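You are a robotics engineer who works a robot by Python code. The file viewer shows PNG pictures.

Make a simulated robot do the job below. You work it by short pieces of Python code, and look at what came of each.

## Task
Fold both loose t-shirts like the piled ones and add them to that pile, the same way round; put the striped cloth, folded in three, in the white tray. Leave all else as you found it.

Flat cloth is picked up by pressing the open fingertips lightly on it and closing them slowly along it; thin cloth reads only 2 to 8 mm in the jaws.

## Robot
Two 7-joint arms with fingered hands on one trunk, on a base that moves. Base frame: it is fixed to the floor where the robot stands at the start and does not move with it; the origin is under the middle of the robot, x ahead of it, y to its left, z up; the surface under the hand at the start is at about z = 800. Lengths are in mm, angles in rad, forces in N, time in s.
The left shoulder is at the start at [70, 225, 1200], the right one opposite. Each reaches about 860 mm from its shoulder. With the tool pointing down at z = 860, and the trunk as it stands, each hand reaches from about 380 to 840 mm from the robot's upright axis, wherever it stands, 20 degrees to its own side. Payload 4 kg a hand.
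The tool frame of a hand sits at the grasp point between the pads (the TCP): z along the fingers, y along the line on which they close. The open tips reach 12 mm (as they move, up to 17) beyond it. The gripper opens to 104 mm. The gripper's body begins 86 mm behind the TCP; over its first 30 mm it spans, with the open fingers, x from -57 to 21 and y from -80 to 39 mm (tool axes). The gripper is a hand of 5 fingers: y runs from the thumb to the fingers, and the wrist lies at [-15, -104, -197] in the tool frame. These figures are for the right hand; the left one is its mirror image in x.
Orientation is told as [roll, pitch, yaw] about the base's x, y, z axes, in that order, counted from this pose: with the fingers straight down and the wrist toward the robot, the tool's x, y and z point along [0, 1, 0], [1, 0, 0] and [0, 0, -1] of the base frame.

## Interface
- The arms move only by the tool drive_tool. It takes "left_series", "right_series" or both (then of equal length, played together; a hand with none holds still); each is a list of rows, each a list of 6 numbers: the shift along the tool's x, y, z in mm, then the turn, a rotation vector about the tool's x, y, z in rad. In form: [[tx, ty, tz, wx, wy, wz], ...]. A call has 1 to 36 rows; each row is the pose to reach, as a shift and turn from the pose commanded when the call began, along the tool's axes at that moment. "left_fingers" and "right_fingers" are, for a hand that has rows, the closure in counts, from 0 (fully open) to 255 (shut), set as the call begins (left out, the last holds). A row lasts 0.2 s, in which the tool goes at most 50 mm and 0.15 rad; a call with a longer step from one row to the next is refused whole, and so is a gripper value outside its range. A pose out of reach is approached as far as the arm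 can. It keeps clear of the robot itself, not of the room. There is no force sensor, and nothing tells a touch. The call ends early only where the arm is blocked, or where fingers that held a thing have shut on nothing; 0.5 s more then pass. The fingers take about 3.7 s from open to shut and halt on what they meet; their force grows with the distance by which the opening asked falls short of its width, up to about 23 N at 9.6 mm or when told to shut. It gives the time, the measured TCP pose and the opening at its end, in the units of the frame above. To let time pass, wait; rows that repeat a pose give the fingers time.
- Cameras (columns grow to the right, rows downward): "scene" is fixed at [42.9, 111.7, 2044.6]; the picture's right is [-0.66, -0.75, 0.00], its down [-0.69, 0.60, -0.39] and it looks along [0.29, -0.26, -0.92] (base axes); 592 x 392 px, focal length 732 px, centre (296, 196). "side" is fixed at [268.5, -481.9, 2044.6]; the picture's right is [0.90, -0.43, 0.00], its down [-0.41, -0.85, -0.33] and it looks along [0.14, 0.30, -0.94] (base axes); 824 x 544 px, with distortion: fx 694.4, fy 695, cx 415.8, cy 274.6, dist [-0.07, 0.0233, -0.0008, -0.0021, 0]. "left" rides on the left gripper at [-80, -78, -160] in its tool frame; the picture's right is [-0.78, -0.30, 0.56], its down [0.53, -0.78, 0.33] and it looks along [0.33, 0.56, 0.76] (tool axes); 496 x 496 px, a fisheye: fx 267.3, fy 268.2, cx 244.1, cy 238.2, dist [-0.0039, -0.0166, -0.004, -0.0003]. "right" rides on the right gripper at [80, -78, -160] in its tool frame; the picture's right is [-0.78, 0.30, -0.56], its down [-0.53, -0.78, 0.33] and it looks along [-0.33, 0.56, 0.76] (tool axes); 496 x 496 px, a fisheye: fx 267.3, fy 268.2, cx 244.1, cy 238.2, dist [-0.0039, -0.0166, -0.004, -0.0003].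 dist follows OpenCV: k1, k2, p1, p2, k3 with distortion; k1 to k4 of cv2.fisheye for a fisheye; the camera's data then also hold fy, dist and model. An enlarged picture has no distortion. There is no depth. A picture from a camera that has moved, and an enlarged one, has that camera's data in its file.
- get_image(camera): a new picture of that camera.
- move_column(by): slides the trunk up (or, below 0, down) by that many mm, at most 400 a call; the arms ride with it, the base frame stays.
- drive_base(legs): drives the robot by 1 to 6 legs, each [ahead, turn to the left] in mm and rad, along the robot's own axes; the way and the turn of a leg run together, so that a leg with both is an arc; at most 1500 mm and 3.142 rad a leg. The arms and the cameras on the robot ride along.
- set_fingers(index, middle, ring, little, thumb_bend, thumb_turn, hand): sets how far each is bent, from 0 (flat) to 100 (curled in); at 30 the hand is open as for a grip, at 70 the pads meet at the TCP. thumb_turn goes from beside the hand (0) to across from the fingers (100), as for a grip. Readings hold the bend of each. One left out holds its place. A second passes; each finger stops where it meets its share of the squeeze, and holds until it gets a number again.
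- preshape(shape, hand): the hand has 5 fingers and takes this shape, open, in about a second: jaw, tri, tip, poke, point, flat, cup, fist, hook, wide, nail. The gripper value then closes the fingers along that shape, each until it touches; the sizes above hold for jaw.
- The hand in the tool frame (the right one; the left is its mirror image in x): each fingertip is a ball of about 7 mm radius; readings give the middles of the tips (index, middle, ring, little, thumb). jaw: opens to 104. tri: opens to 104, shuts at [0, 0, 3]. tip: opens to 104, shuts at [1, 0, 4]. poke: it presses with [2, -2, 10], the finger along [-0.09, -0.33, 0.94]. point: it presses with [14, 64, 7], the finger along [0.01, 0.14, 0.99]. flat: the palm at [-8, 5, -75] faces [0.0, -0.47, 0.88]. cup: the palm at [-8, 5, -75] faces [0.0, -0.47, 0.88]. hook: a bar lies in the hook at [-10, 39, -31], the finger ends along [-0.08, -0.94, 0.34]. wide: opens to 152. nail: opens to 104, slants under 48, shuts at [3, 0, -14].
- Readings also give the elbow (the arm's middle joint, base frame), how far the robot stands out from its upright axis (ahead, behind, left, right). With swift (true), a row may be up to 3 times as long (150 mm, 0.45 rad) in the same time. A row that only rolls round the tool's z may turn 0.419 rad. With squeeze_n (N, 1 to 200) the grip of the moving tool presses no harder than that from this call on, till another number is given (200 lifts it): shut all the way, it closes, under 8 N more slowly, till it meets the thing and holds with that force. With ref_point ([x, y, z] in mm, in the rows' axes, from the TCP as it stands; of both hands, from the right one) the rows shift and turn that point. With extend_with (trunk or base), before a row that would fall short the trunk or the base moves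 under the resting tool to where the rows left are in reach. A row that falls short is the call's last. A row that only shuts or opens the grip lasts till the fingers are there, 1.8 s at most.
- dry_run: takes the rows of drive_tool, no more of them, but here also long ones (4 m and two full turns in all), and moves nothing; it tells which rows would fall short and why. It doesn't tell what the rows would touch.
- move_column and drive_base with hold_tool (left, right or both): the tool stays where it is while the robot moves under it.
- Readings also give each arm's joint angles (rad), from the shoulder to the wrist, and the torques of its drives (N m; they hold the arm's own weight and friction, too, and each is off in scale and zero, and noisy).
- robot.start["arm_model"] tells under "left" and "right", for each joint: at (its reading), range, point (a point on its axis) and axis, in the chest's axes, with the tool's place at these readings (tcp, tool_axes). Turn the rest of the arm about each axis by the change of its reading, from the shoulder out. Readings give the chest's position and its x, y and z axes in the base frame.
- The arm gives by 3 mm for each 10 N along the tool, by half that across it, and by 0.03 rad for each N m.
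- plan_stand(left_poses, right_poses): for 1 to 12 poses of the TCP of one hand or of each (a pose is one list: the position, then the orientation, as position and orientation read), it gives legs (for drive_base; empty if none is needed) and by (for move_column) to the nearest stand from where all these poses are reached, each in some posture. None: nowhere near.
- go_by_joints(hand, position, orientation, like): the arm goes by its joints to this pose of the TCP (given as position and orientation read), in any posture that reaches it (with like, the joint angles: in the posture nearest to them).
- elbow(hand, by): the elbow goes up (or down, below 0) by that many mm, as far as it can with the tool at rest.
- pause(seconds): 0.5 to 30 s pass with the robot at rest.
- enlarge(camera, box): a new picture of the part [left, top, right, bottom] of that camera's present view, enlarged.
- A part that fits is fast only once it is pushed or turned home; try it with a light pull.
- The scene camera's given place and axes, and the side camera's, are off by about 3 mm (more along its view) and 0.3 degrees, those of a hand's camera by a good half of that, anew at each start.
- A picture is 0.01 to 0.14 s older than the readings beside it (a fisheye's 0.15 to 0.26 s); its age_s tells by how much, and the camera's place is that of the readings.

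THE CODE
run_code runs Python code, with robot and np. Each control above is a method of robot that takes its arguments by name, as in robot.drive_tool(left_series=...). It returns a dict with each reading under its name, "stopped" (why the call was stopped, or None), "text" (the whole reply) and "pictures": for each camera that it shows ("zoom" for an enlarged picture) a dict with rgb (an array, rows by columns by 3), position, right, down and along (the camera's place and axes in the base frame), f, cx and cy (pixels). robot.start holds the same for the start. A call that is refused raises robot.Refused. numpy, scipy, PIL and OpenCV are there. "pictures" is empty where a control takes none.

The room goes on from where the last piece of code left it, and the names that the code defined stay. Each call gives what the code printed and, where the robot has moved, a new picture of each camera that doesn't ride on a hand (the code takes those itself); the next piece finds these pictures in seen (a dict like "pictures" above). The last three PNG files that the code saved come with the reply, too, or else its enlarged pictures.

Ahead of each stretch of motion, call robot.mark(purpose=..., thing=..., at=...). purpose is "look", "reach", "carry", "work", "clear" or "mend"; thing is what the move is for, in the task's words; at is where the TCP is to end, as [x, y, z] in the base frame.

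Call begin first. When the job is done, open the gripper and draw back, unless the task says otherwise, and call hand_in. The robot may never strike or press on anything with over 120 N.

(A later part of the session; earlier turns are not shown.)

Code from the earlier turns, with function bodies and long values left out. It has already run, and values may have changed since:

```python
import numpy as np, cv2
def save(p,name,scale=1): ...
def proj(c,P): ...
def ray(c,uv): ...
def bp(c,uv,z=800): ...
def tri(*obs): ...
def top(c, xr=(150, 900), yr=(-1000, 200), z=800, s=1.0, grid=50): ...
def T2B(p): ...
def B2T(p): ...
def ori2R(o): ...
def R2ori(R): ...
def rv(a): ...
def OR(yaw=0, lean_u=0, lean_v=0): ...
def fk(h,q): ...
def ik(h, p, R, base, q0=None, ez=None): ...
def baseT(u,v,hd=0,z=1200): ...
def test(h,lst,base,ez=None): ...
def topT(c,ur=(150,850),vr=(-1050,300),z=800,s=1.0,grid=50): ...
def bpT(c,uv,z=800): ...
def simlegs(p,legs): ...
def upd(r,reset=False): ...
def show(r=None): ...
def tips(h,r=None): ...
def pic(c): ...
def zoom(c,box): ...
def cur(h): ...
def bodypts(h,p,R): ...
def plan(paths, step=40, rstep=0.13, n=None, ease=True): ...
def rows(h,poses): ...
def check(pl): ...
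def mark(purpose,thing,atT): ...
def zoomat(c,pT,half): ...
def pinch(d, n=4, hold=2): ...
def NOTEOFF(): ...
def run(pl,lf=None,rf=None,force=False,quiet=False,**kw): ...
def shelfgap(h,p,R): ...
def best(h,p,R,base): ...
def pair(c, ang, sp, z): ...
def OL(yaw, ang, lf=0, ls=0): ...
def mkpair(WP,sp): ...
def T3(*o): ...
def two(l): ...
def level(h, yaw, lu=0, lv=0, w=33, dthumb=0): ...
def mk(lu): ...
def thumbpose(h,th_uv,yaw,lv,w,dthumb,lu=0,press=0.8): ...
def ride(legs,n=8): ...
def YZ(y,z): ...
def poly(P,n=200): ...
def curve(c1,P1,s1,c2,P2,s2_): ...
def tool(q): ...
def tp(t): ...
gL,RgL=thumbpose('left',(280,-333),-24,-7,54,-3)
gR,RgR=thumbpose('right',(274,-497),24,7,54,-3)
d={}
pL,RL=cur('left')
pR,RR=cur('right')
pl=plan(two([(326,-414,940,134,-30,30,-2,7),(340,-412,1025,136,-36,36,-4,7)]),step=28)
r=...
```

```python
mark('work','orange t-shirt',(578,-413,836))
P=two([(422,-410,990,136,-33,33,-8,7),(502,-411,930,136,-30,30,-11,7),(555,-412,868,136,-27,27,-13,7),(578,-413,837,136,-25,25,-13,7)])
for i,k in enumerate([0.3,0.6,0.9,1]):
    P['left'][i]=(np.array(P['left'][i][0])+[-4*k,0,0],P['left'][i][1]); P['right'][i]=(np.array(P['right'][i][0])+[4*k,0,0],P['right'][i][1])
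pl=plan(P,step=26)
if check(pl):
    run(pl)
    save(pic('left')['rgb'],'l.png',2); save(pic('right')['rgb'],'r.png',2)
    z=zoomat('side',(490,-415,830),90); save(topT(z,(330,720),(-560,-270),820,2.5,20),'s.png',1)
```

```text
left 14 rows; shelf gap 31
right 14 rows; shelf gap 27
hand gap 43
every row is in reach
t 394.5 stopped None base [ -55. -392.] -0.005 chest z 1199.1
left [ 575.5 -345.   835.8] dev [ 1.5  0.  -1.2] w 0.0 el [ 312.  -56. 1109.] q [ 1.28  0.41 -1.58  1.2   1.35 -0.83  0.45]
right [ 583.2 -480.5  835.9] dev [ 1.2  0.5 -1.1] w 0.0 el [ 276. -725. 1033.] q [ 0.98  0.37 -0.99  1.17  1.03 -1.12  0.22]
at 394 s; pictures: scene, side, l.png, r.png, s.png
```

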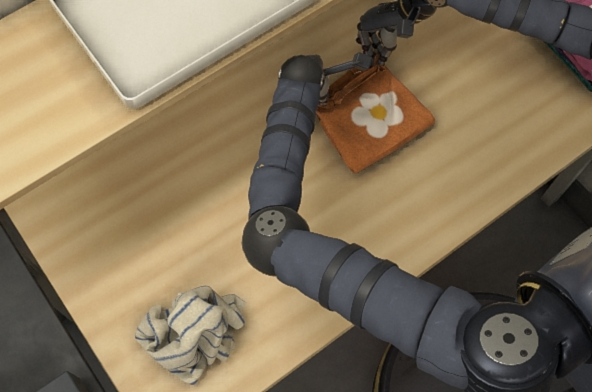

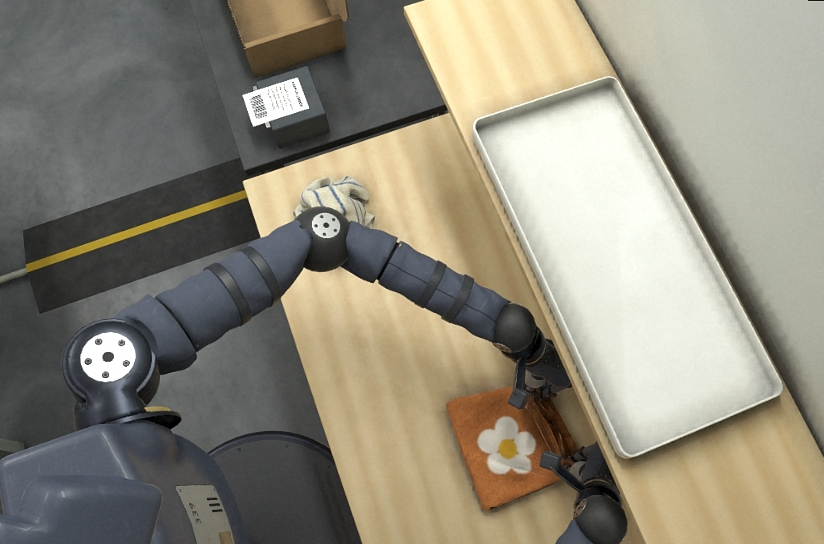

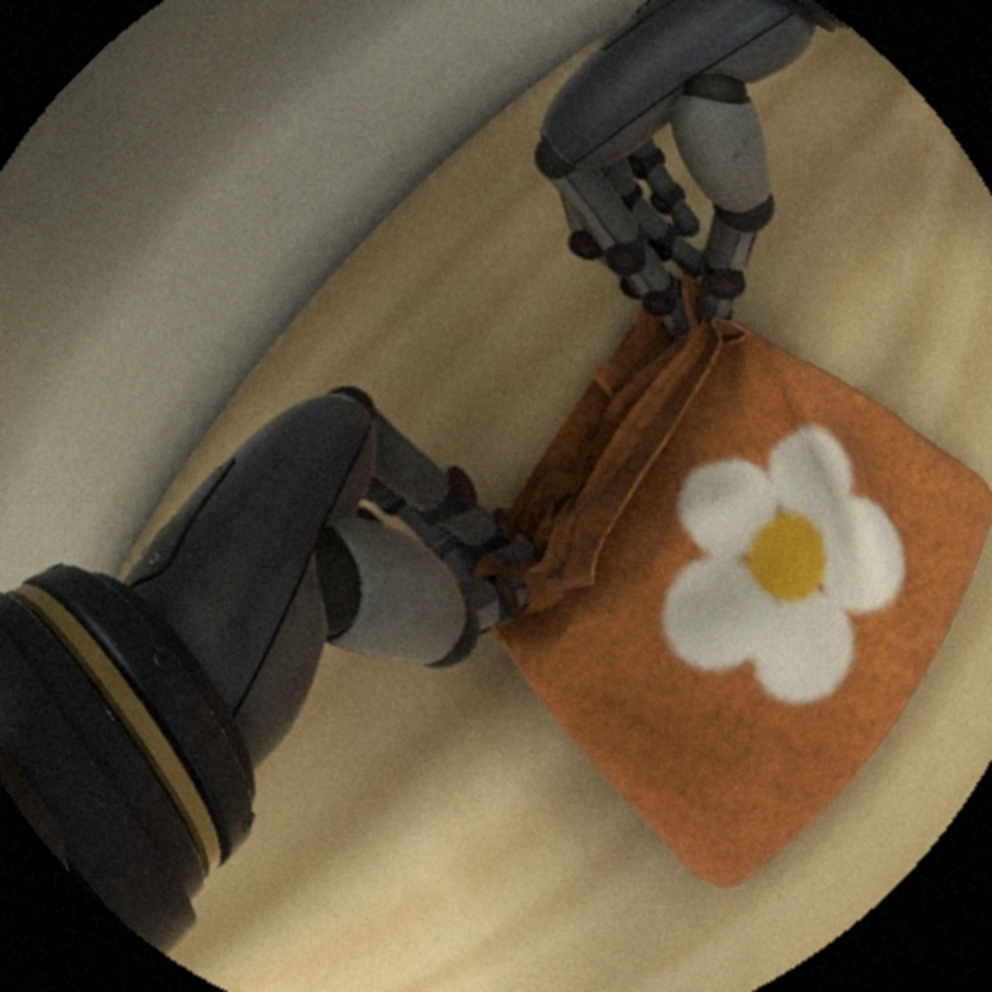

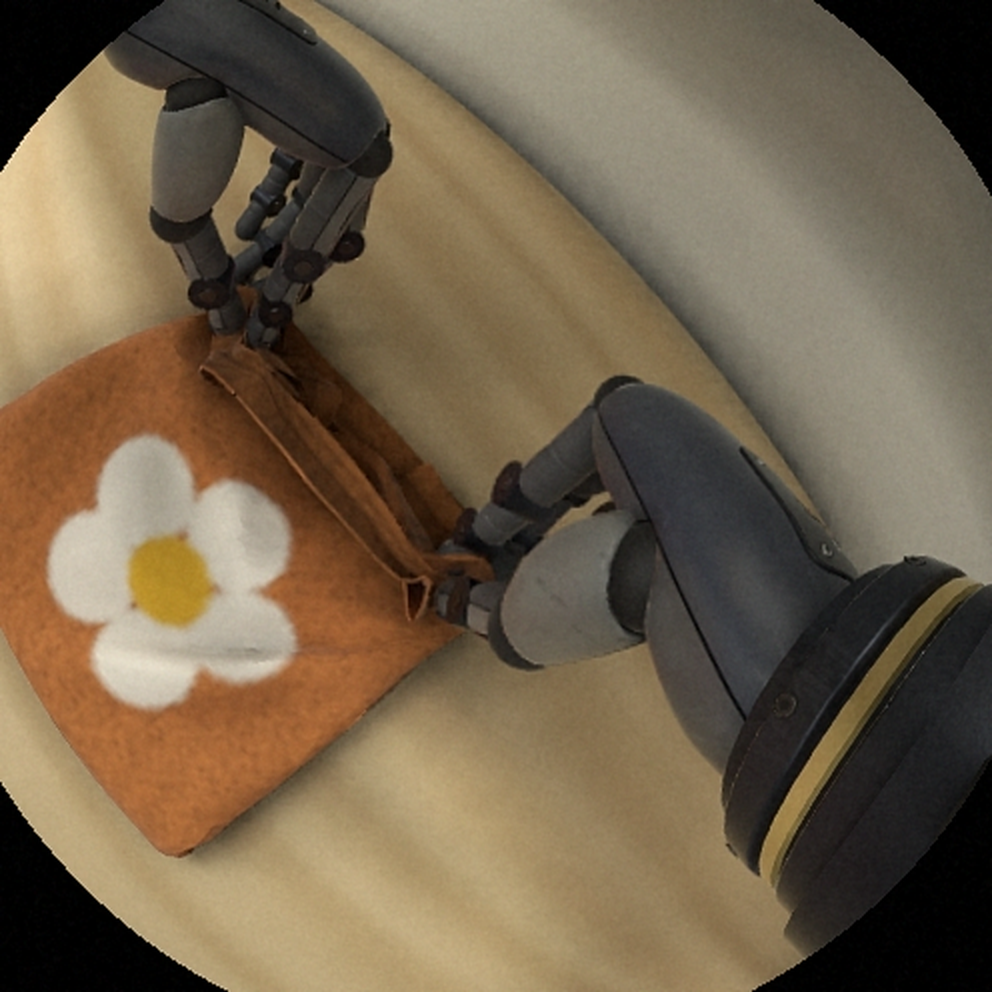

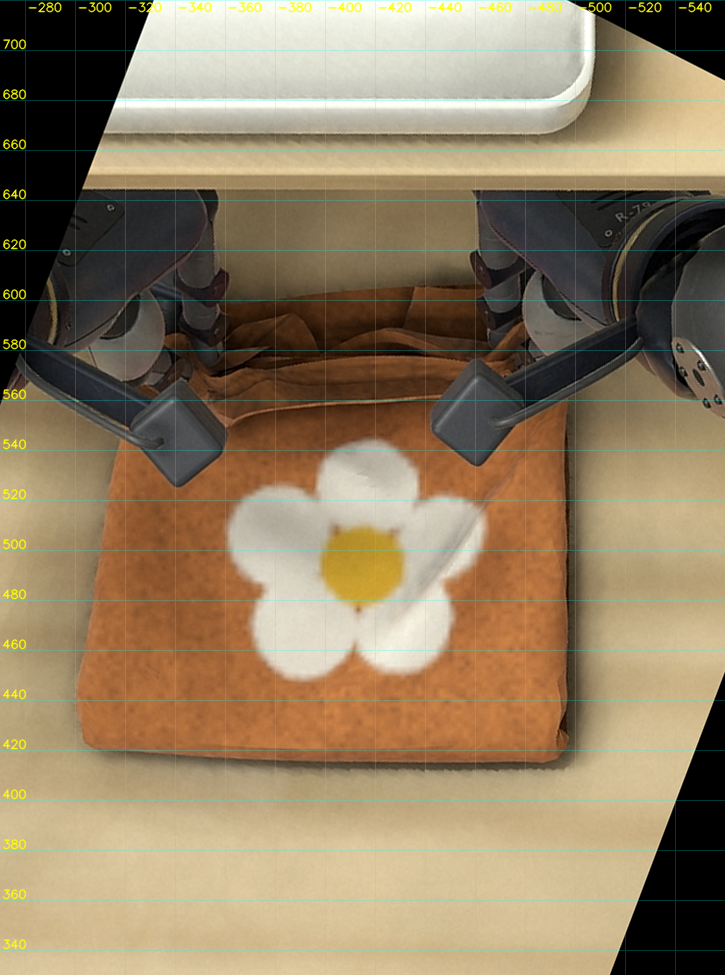

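```python
mark('clear','orange t-shirt',(615,-413,875))
pL,RL=cur('left'); pR,RR=cur('right')
pl=plan({'left':[(pL+[30,0,2],OR(-24,-7,-7))],'right':[(pR+[30,0,2],OR(24,-7,7))]},n=7,ease=False)
pl2={h:pl[h]+[(pl[h][-1][0]+np.array(d),OR(s*23,lu,s*7)) for d,lu in [((5,0,10),-3),((6,0,24),1),((4,0,34),4)]] for h,s in(('left',-1),('right',1))}
if check(pl2):
    run(pl2,lf=175,rf=175)
    save(pic('left')['rgb'],'l.png',2); save(pic('right')['rgb'],'r.png',2)
    z=zoomat('side',(490,-415,830),90); save(topT(z,(330,720),(-560,-270),820,2.5,20),'s.png',1)
```

```text
left 10 rows; shelf gap 48
right 10 rows; shelf gap 45
hand gap 33
every row is in reach
t 396.9 stopped None base [ -55. -392.] -0.005 chest z 1198.4
left [ 609.2 -344.7  871.9] dev [ 1.2  0.3 -1.1] w 33.0 el [ 307.  -37. 1120.] q [ 1.31  0.48 -1.61  1.37  0.92 -0.71  0.8 ]
right [ 617.3 -481.   871.5] dev [ 1.3  0.  -1.5] w 33.7 el [ 266. -746. 1031.] q [ 0.96  0.44 -1.    1.34  0.8  -0.93  0.37]
at 397 s; pictures: scene, side, l.png, r.png, s.png
```

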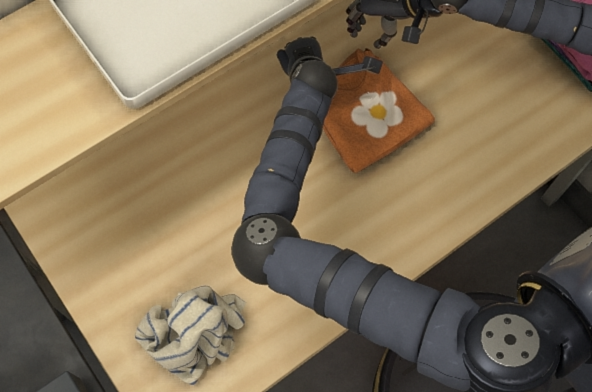

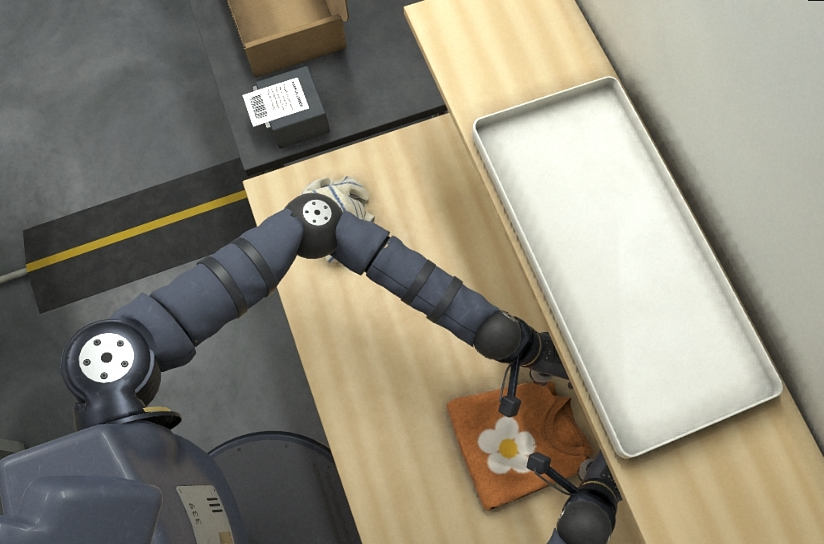

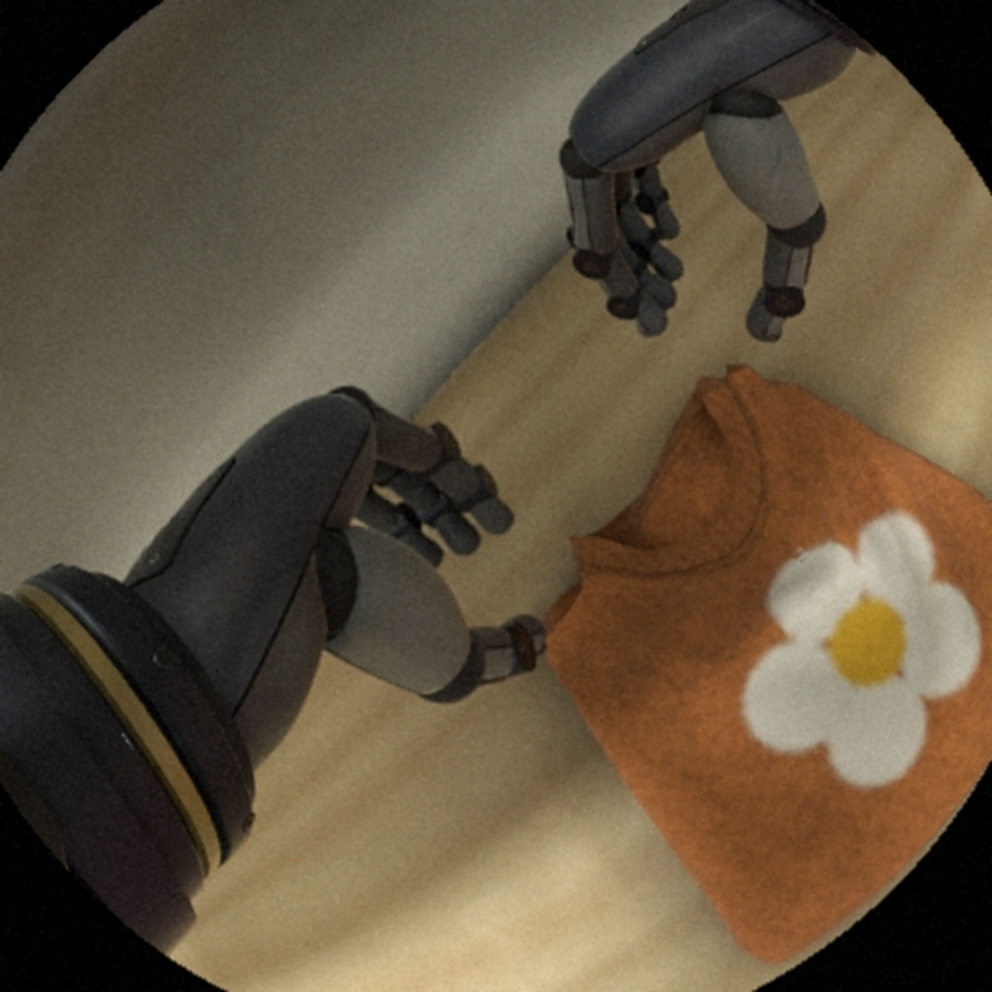

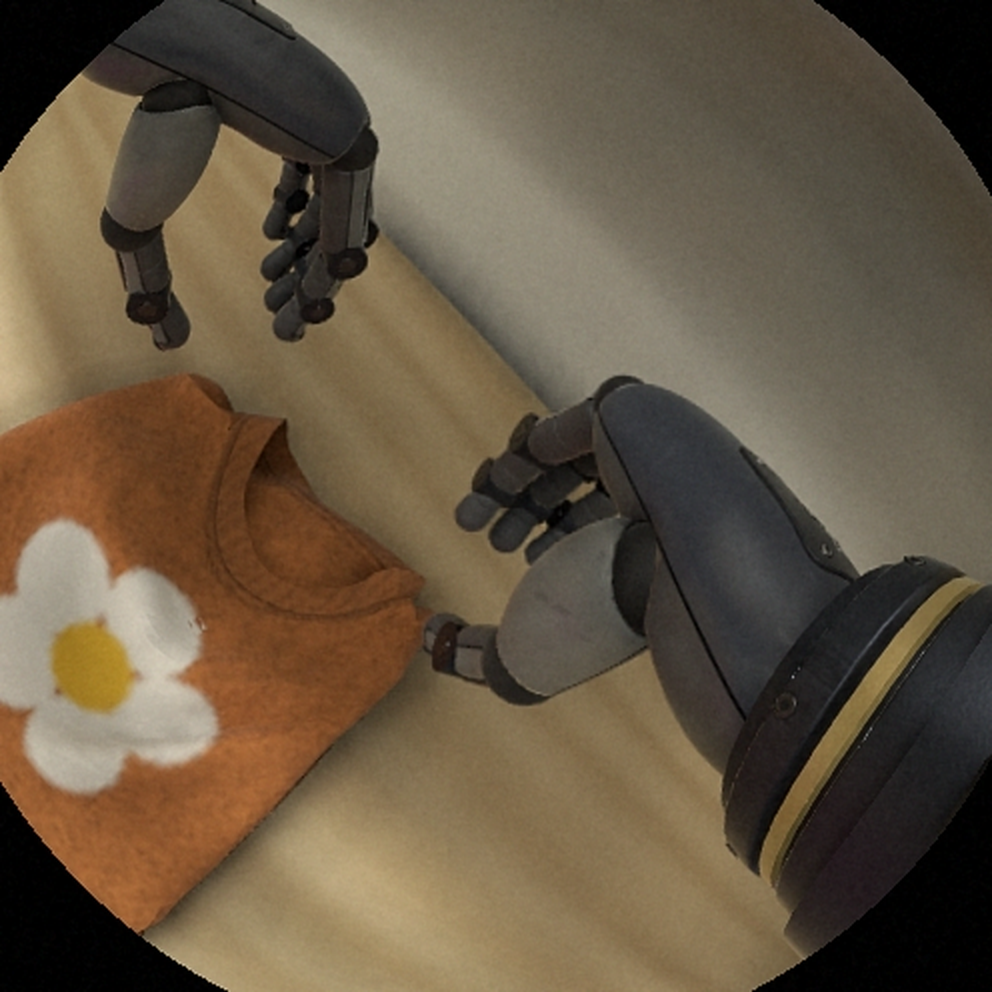

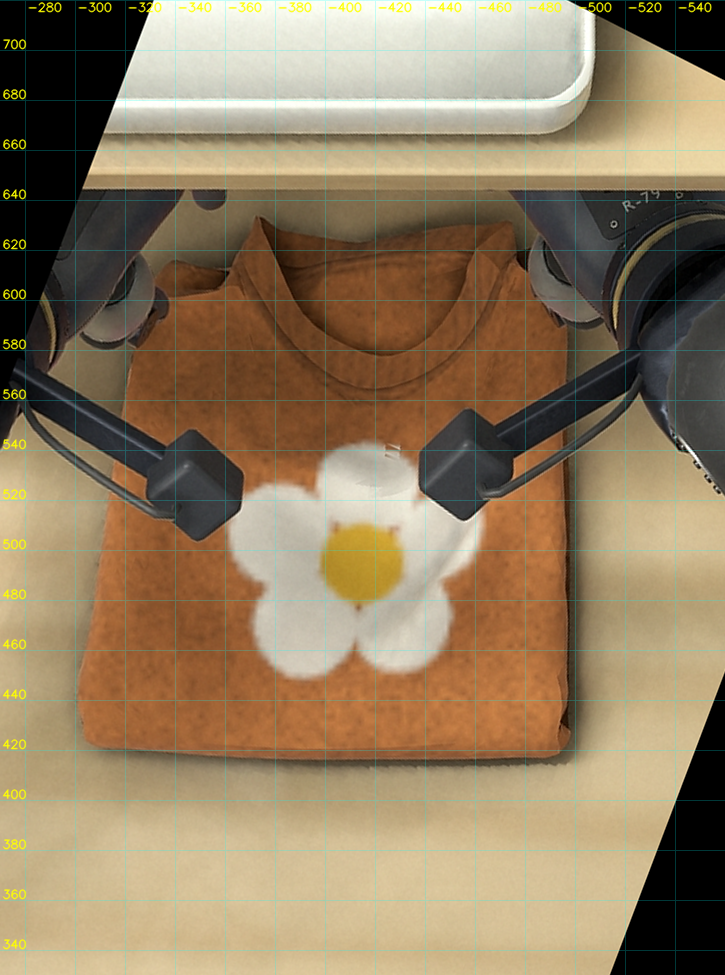

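```python
gL,RgL=thumbpose('left',(536,-339),-17,-11,94,7)
gR,RgR=thumbpose('right',(543,-476),17,11,94,7)
print(gL,gR)
pl=plan({'left':[(gL+[0,0,48],RgL)],'right':[(gR+[0,0,48],RgR)]},n=11,ease=False)
check(pl)
check({'left':[(gL,RgL)],'right':[(gR,RgR)]})
z=zoomat('side',(380,-800,850),70); save(z['rgb'],'s.png',1)
z=zoomat('scene',(380,-850,850),60); save(z['rgb'],'c.png',1.5)
```

```text
[ 587.67768765 -354.92694705  815.61894856] [ 594.67768765 -460.07305295  815.61894856]
left 11 rows; shelf gap 44
right 11 rows; shelf gap 40
hand gap -1
every row is in reach
left 1 rows; shelf gap 87
right 1 rows; shelf gap 85
hand gap -1
every row is in reach
at 397 s; pictures: scene, side, s.png, c.png
```

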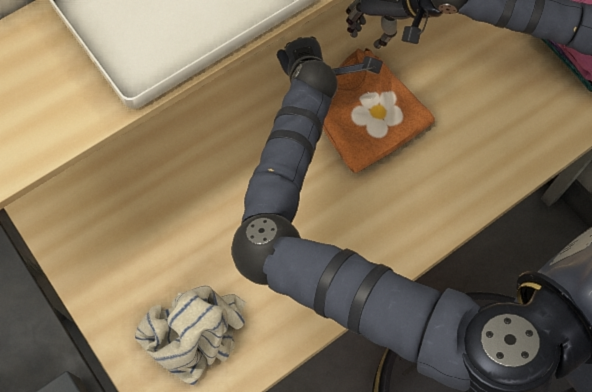

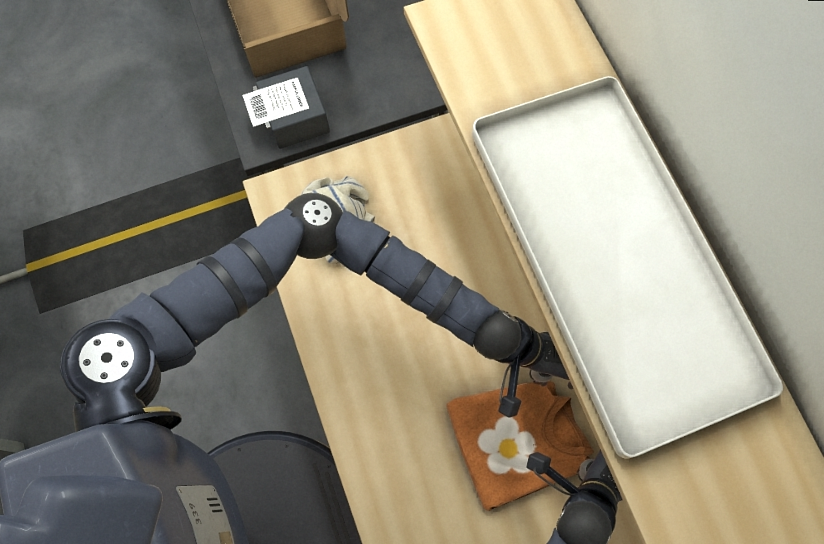

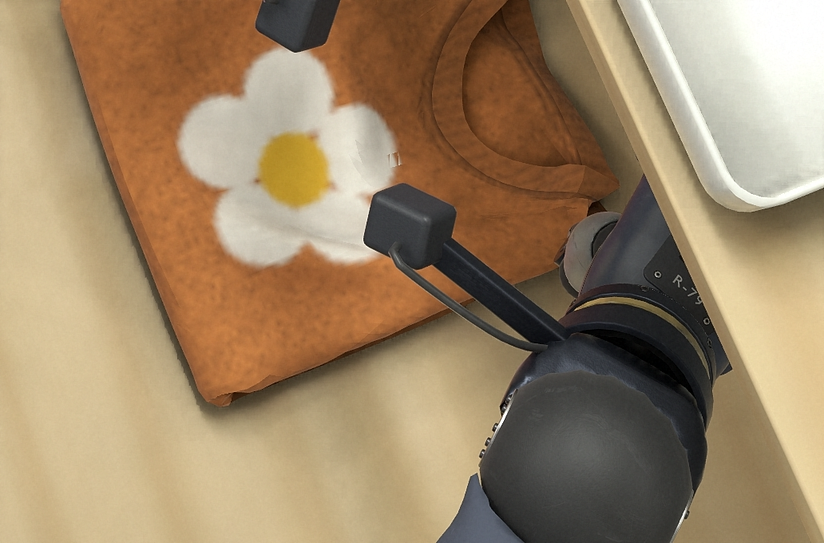

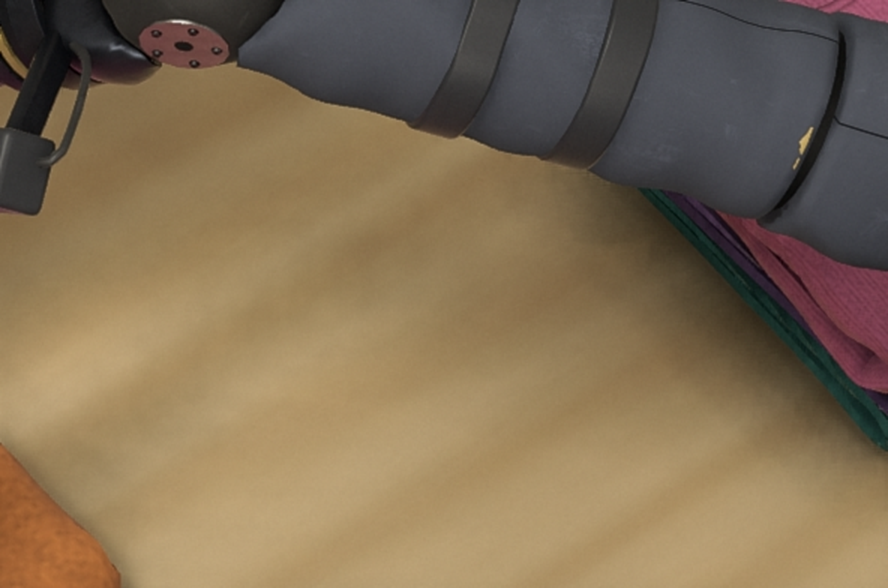

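```python
def hgap(pa,Ra,pb,Rb):
    A=bodypts('left',pa,Ra); B_=bodypts('right',pb,Rb)
    return min((round(float(np.linalg.norm(a-b)-ra-rb)),i,j) for i,(a,ra) in enumerate(A) for j,(b,rb) in enumerate(B_))
for yw,lv,vl,vr in[(17,11,-339,-476),(17,11,-335,-479),(20,12,-335,-479),(20,11,-334,-480),(22,11,-334,-480)]:
    a,Ra=thumbpose('left',(536,vl),-yw,-lv,94,7); b,Rb=thumbpose('right',(543,vr),yw,lv,94,7)
    print(yw,lv,vl,vr,hgap(a,Ra,b,Rb),np.round(a),np.round(b))
```

```text
17 11 -339 -476 (-1, 1, 1) [ 588. -355.  816.] [ 595. -460.  816.]
17 11 -335 -479 (6, 1, 1) [ 588. -351.  816.] [ 595. -463.  816.]
20 12 -335 -479 (14, 1, 1) [ 587. -354.  816.] [ 594. -460.  816.]
20 11 -334 -480 (10, 1, 1) [ 587. -353.  816.] [ 594. -461.  816.]
22 11 -334 -480 (12, 1, 1) [ 586. -354.  815.] [ 593. -460.  815.]
at 397 s; pictures: none, as the robot has not moved
```

```python
gL,RgL=thumbpose('left',(536,-335),-18,-12,94,7)
gR,RgR=thumbpose('right',(543,-479),18,12,94,7)
mark('reach','orange t-shirt',gR)
pl=plan({'left':[(gL+[0,0,46],RgL)],'right':[(gR+[0,0,46],RgR)]},n=10,ease=False)
if check(pl):
    run(pl,lf=25,rf=25)
    for h in('left','right'): print(np.round(tips(h),1))
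    save(pic('left')['rgb'],'l.png',2); save(pic('right')['rgb'],'r.png',2)
```

```text
left 10 rows; shelf gap 46
right 10 rows; shelf gap 43
hand gap 13
every row is in reach
t 399.3 stopped None base [ -55. -392.] -0.005 chest z 1198.5
left [ 588.7 -351.8  860. ] dev [ 1.3  0.  -1.5] w 95.2 el [ 309.  -44. 1116.] q [ 1.3   0.46 -1.58  1.32  1.11 -0.78  0.76]
right [ 596.  -462.6  860.2] dev [ 1.6 -0.4 -1.3] w 94.8 el [ 272. -729. 1029.] q [ 0.96  0.38 -0.99  1.29  0.87 -1.06  0.45]
[[ 637.3 -375.4  854.9]
 [ 641.5 -359.8  852.2]
 [ 648.9 -343.4  851.8]
 [ 655.3 -325.8  866.1]
 [ 536.2 -334.4  858.8]]
[[ 645.3 -439.3  855.7]
 [ 650.8 -454.7  852.1]
 [ 656.6 -471.2  852.6]
 [ 661.3 -488.6  866.3]
 [ 544.5 -478.8  859. ]]
at 399 s; pictures: scene, side, l.png, r.png
```

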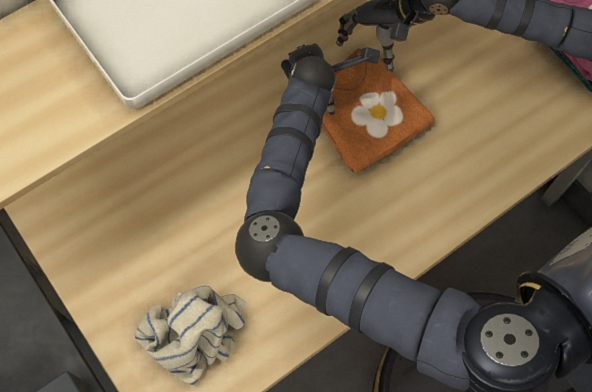

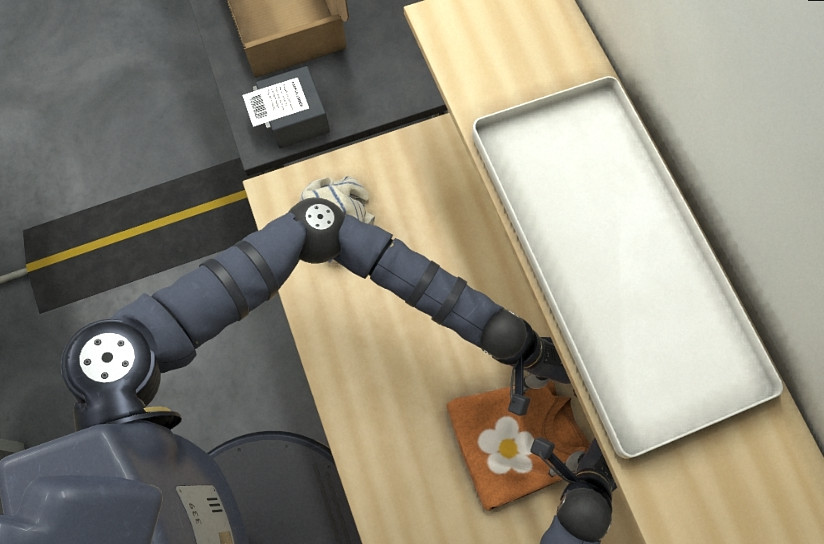

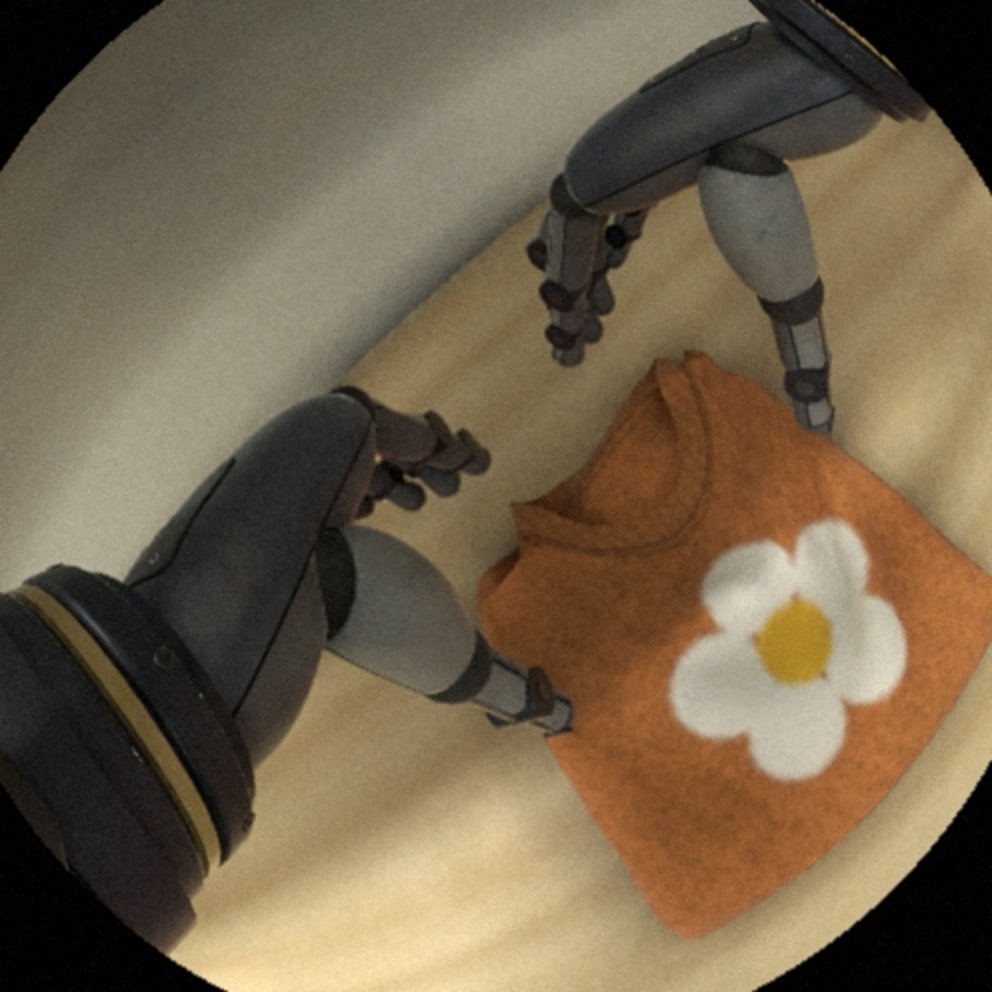

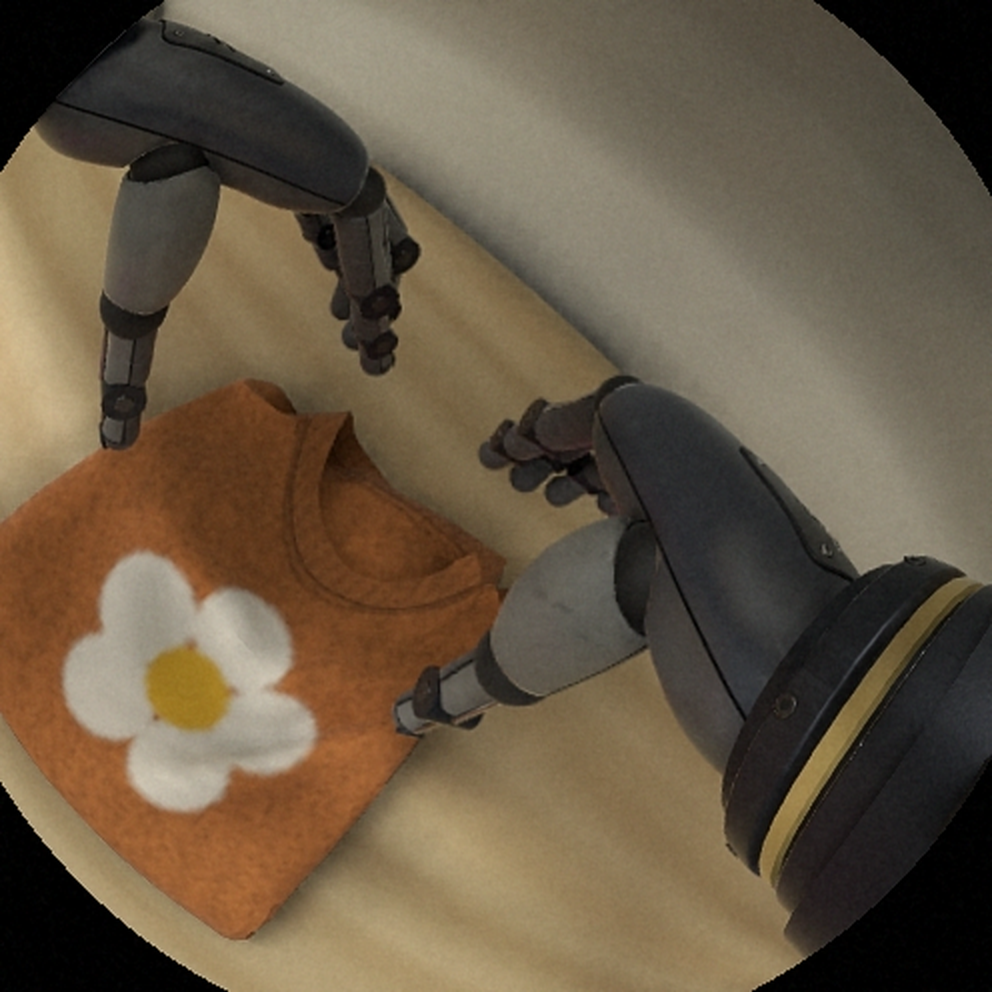

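```python
pl=plan({'left':[(gL+[-1,0,0],RgL)],'right':[(gR+[-1,0,0],RgR)]},step=14)
run(pl,quiet=True)
for h in('left','right'): print(np.round(tips(h),1))
d={}
for h in('left','right'):
    y=B2T(cur(h)[1][:,1]); y[2]=0; y/=np.linalg.norm(y); d[h]=-y*46+[0,0,-2.8]
pinch(d,n=15,hold=3)
for h in('left','right'): print(np.round(tips(h),1))
save(pic('left')['rgb'],'l0.png',1.5)
mark('carry','orange t-shirt',(412,-870,897))
pL,RL=cur('left'); pR,RR=cur('right')
pl=plan({'left':[(pL+[-5,0,30],None),(pL+[-25,0,80],None)],'right':[(pR+[-5,0,30],None),(pR+[-25,0,80],None)]},step=16)
check(pl); run(pl)
save(pic('left')['rgb'],'l.png',2); save(pic('right')['rgb'],'r.png',2)
```

```text
[[ 636.1 -376.6  811.9]
 [ 640.3 -361.   809.2]
 [ 647.7 -344.6  808.8]
 [ 654.2 -327.   823.1]
 [ 535.1 -335.4  815.8]]
[[ 644.4 -438.8  812.5]
 [ 649.9 -454.1  808.9]
 [ 655.7 -470.6  809.5]
 [ 660.4 -488.   823.2]
 [ 543.3 -478.9  815.4]]
t 404.9 stopped None base [ -55. -392.] -0.005 chest z 1200.2
left [ 544.1 -338.3  817.5] dev [ 1.3 -1.2  4.8] w 8.1 el [ 287.  -17. 1094.] q [ 1.2   0.54 -1.61  1.47  0.94 -0.74  0.9 ]
right [ 551.7 -475.3  817.3] dev [1.9 1.7 4.6] w 4.7 el [ 237. -755. 1003.] q [ 0.82  0.47 -0.99  1.44  0.79 -1.    0.51]
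[[ 552.3 -351.1  814.6]
 [ 555.  -331.3  811.7]
 [ 556.7 -313.7  810.1]
 [ 564.1 -298.2  820.6]
 [ 532.5 -335.7  816.2]]
[[ 559.1 -465.4  814.4]
 [ 559.9 -482.8  809.8]
 [ 560.4 -500.6  812. ]
 [ 569.4 -516.3  820.4]
 [ 536.1 -479.9  815.1]]
left 7 rows; shelf gap 77
right 7 rows; shelf gap 71
hand gap 42
every row is in reach
t 406.9 stopped None base [ -55. -392.] -0.005 chest z 1200.0
left [ 519.1 -337.6  891.8] dev [ 1.2 -0.6 -0.9] w 0.7 el [ 284.    9. 1129.] q [ 1.31  0.63 -1.57  1.7   0.98 -0.9   0.98]
right [ 526.3 -476.9  891.4] dev [ 1.5  0.1 -1.3] w 0.0 el [ 241. -779. 1026.] q [ 0.89  0.55 -0.96  1.67  0.83 -1.19  0.62]
at 408 s; pictures: scene, side, l0.png, l.png, r.png
```

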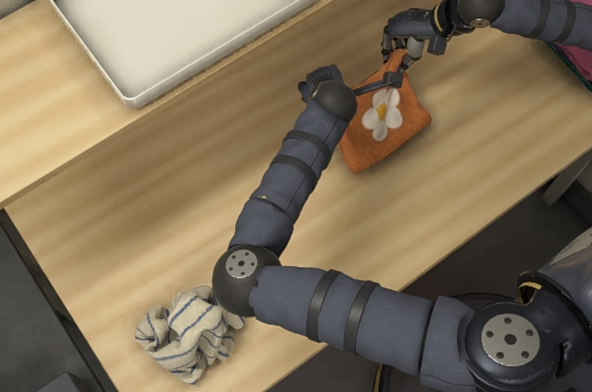

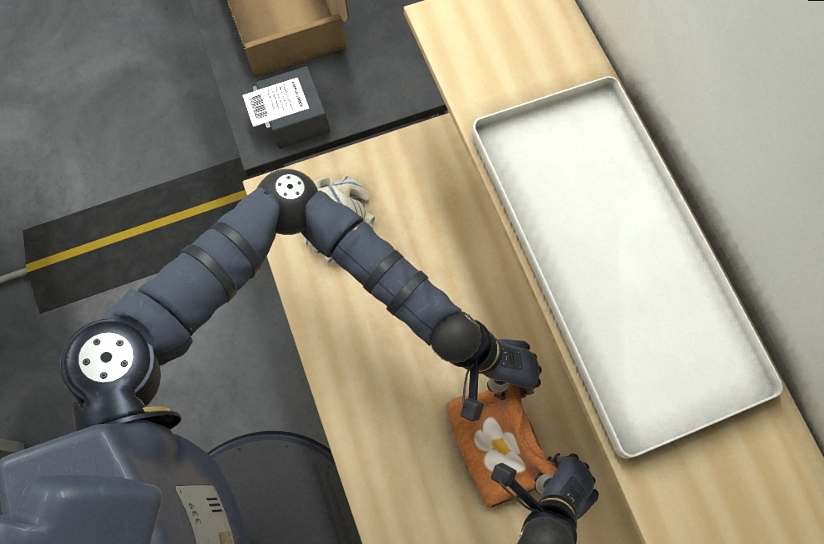

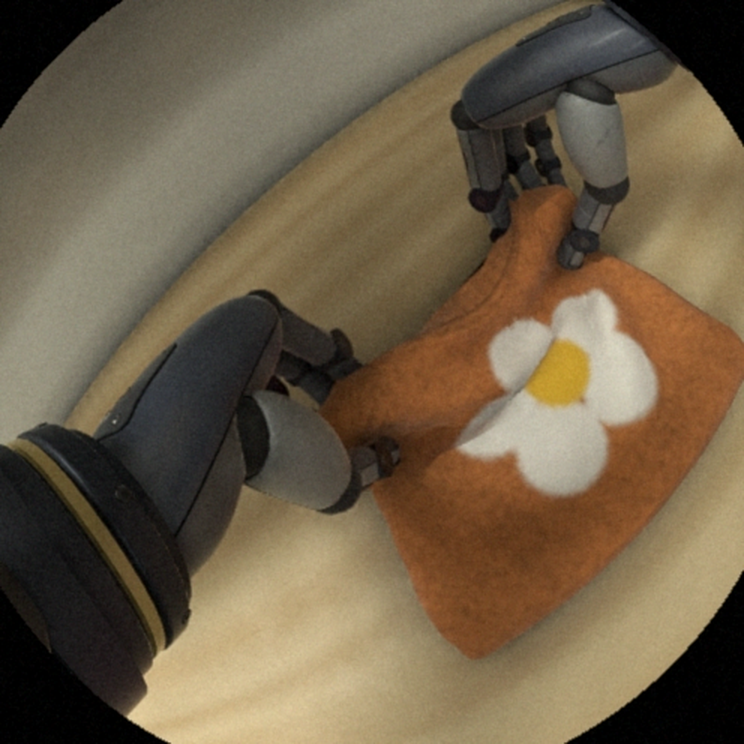

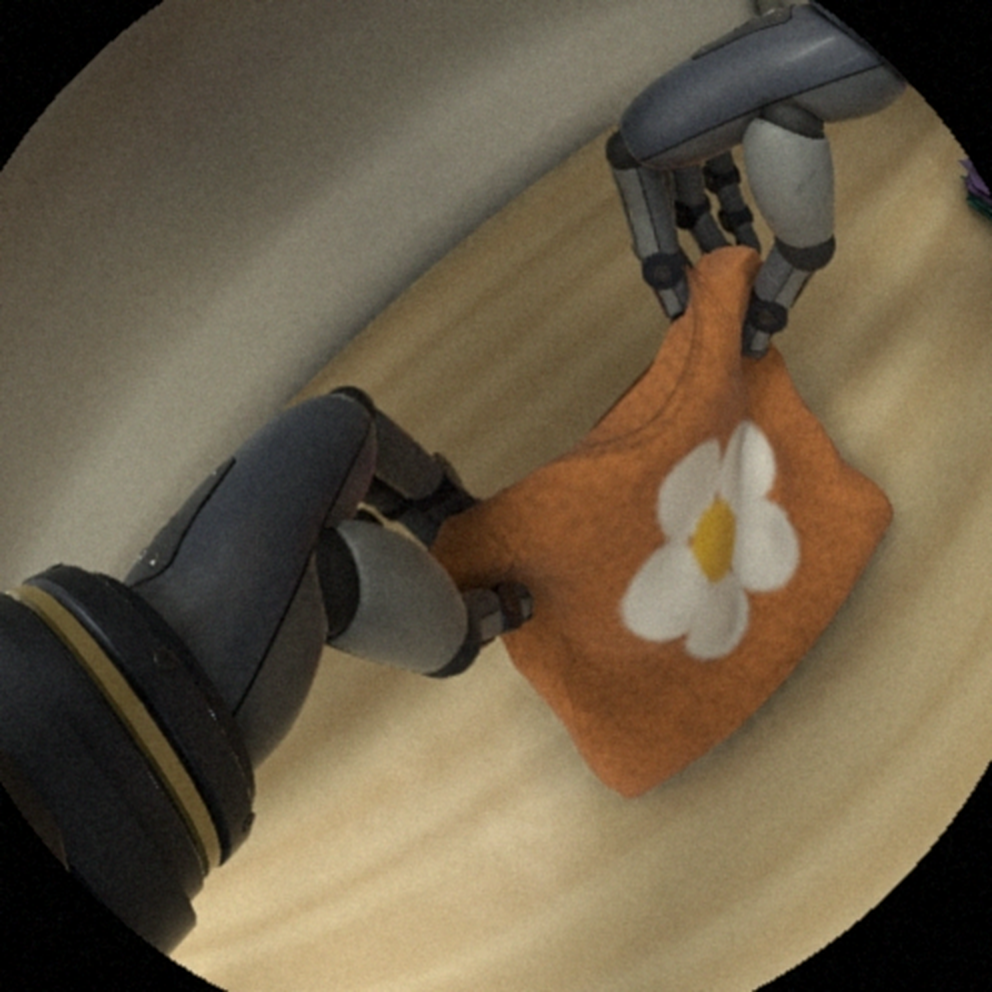

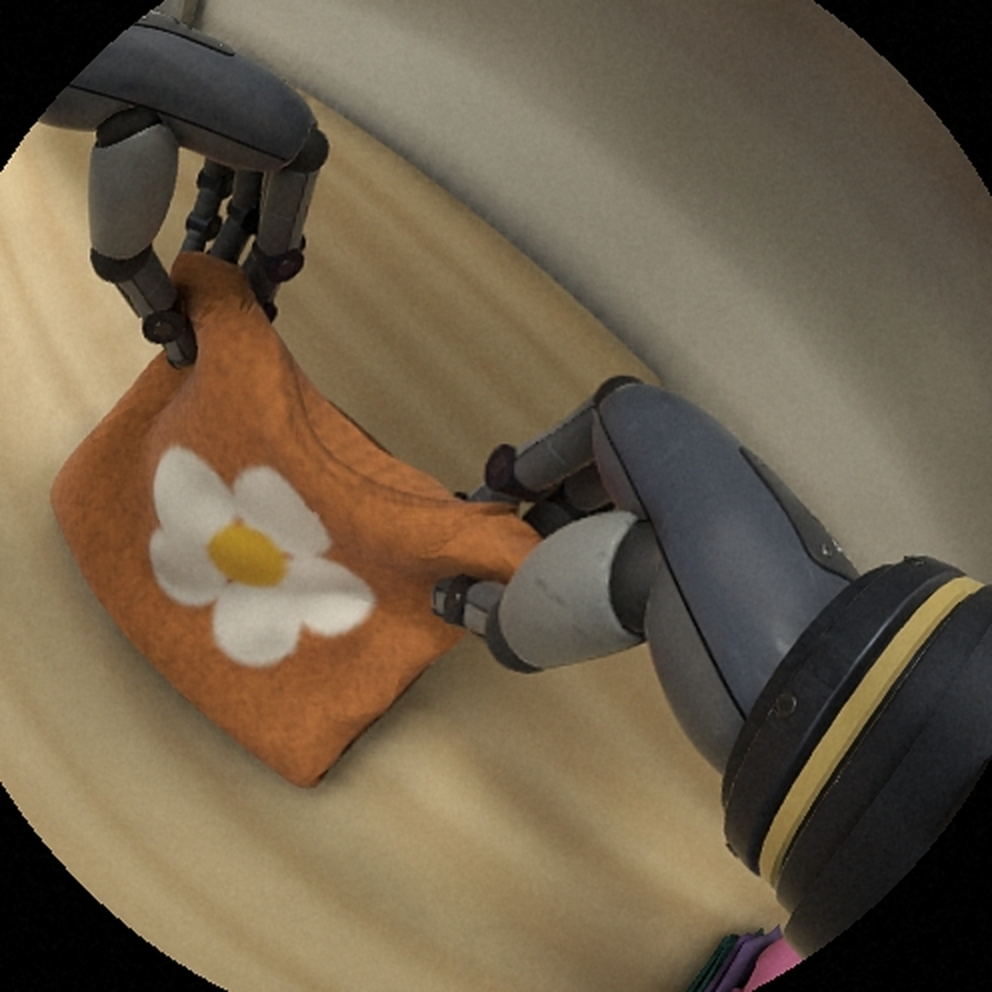

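```python
pL,RL=cur('left'); pR,RR=cur('right')
pl=plan({'left':[((480,-337,950),OR(-20,2,-10)),((445,-336,1022),OR(-22,2,-8))],'right':[((484,-478,950),OR(20,2,10)),((446,-479,1022),OR(22,2,8))]},step=22)
print(np.round(B2T(RL[:,2]),2),np.round(B2T(RR[:,2]),2))
if check(pl):
    run(pl)
    ride([[38,-0.5]])
    save(pic('left')['rgb'],'l.png',2); save(pic('right')['rgb'],'r.png',2)
```

```text
[-0.1  -0.18 -0.98] [-0.1   0.18 -0.98]
left 9 rows; shelf gap 61
right 9 rows; shelf gap 60
hand gap 42
every row is in reach
t 410.5 stopped None base [ -55. -392.] -0.005 chest z 1199.9
left [ 445.7 -336.  1020.5] dev [ 0.7 -0.  -1.5] w 0.0 el [ 267.   43. 1184.] q [ 1.5   0.76 -1.47  2.13  0.97 -1.17  1.13]
right [ 447.2 -478.6 1020.8] dev [ 1.2  0.4 -1.2] w 0.0 el [ 241. -814. 1066.] q [ 1.    0.67 -0.88  2.14  0.87 -1.47  0.81]
base -19 -401 -0.505 gaps {'left': 42, 'right': 63} {'left': array([ 447., -592., 1022.]), 'right': array([ 379., -718., 1022.])}
at 411 s; pictures: scene, side, l.png, r.png
```

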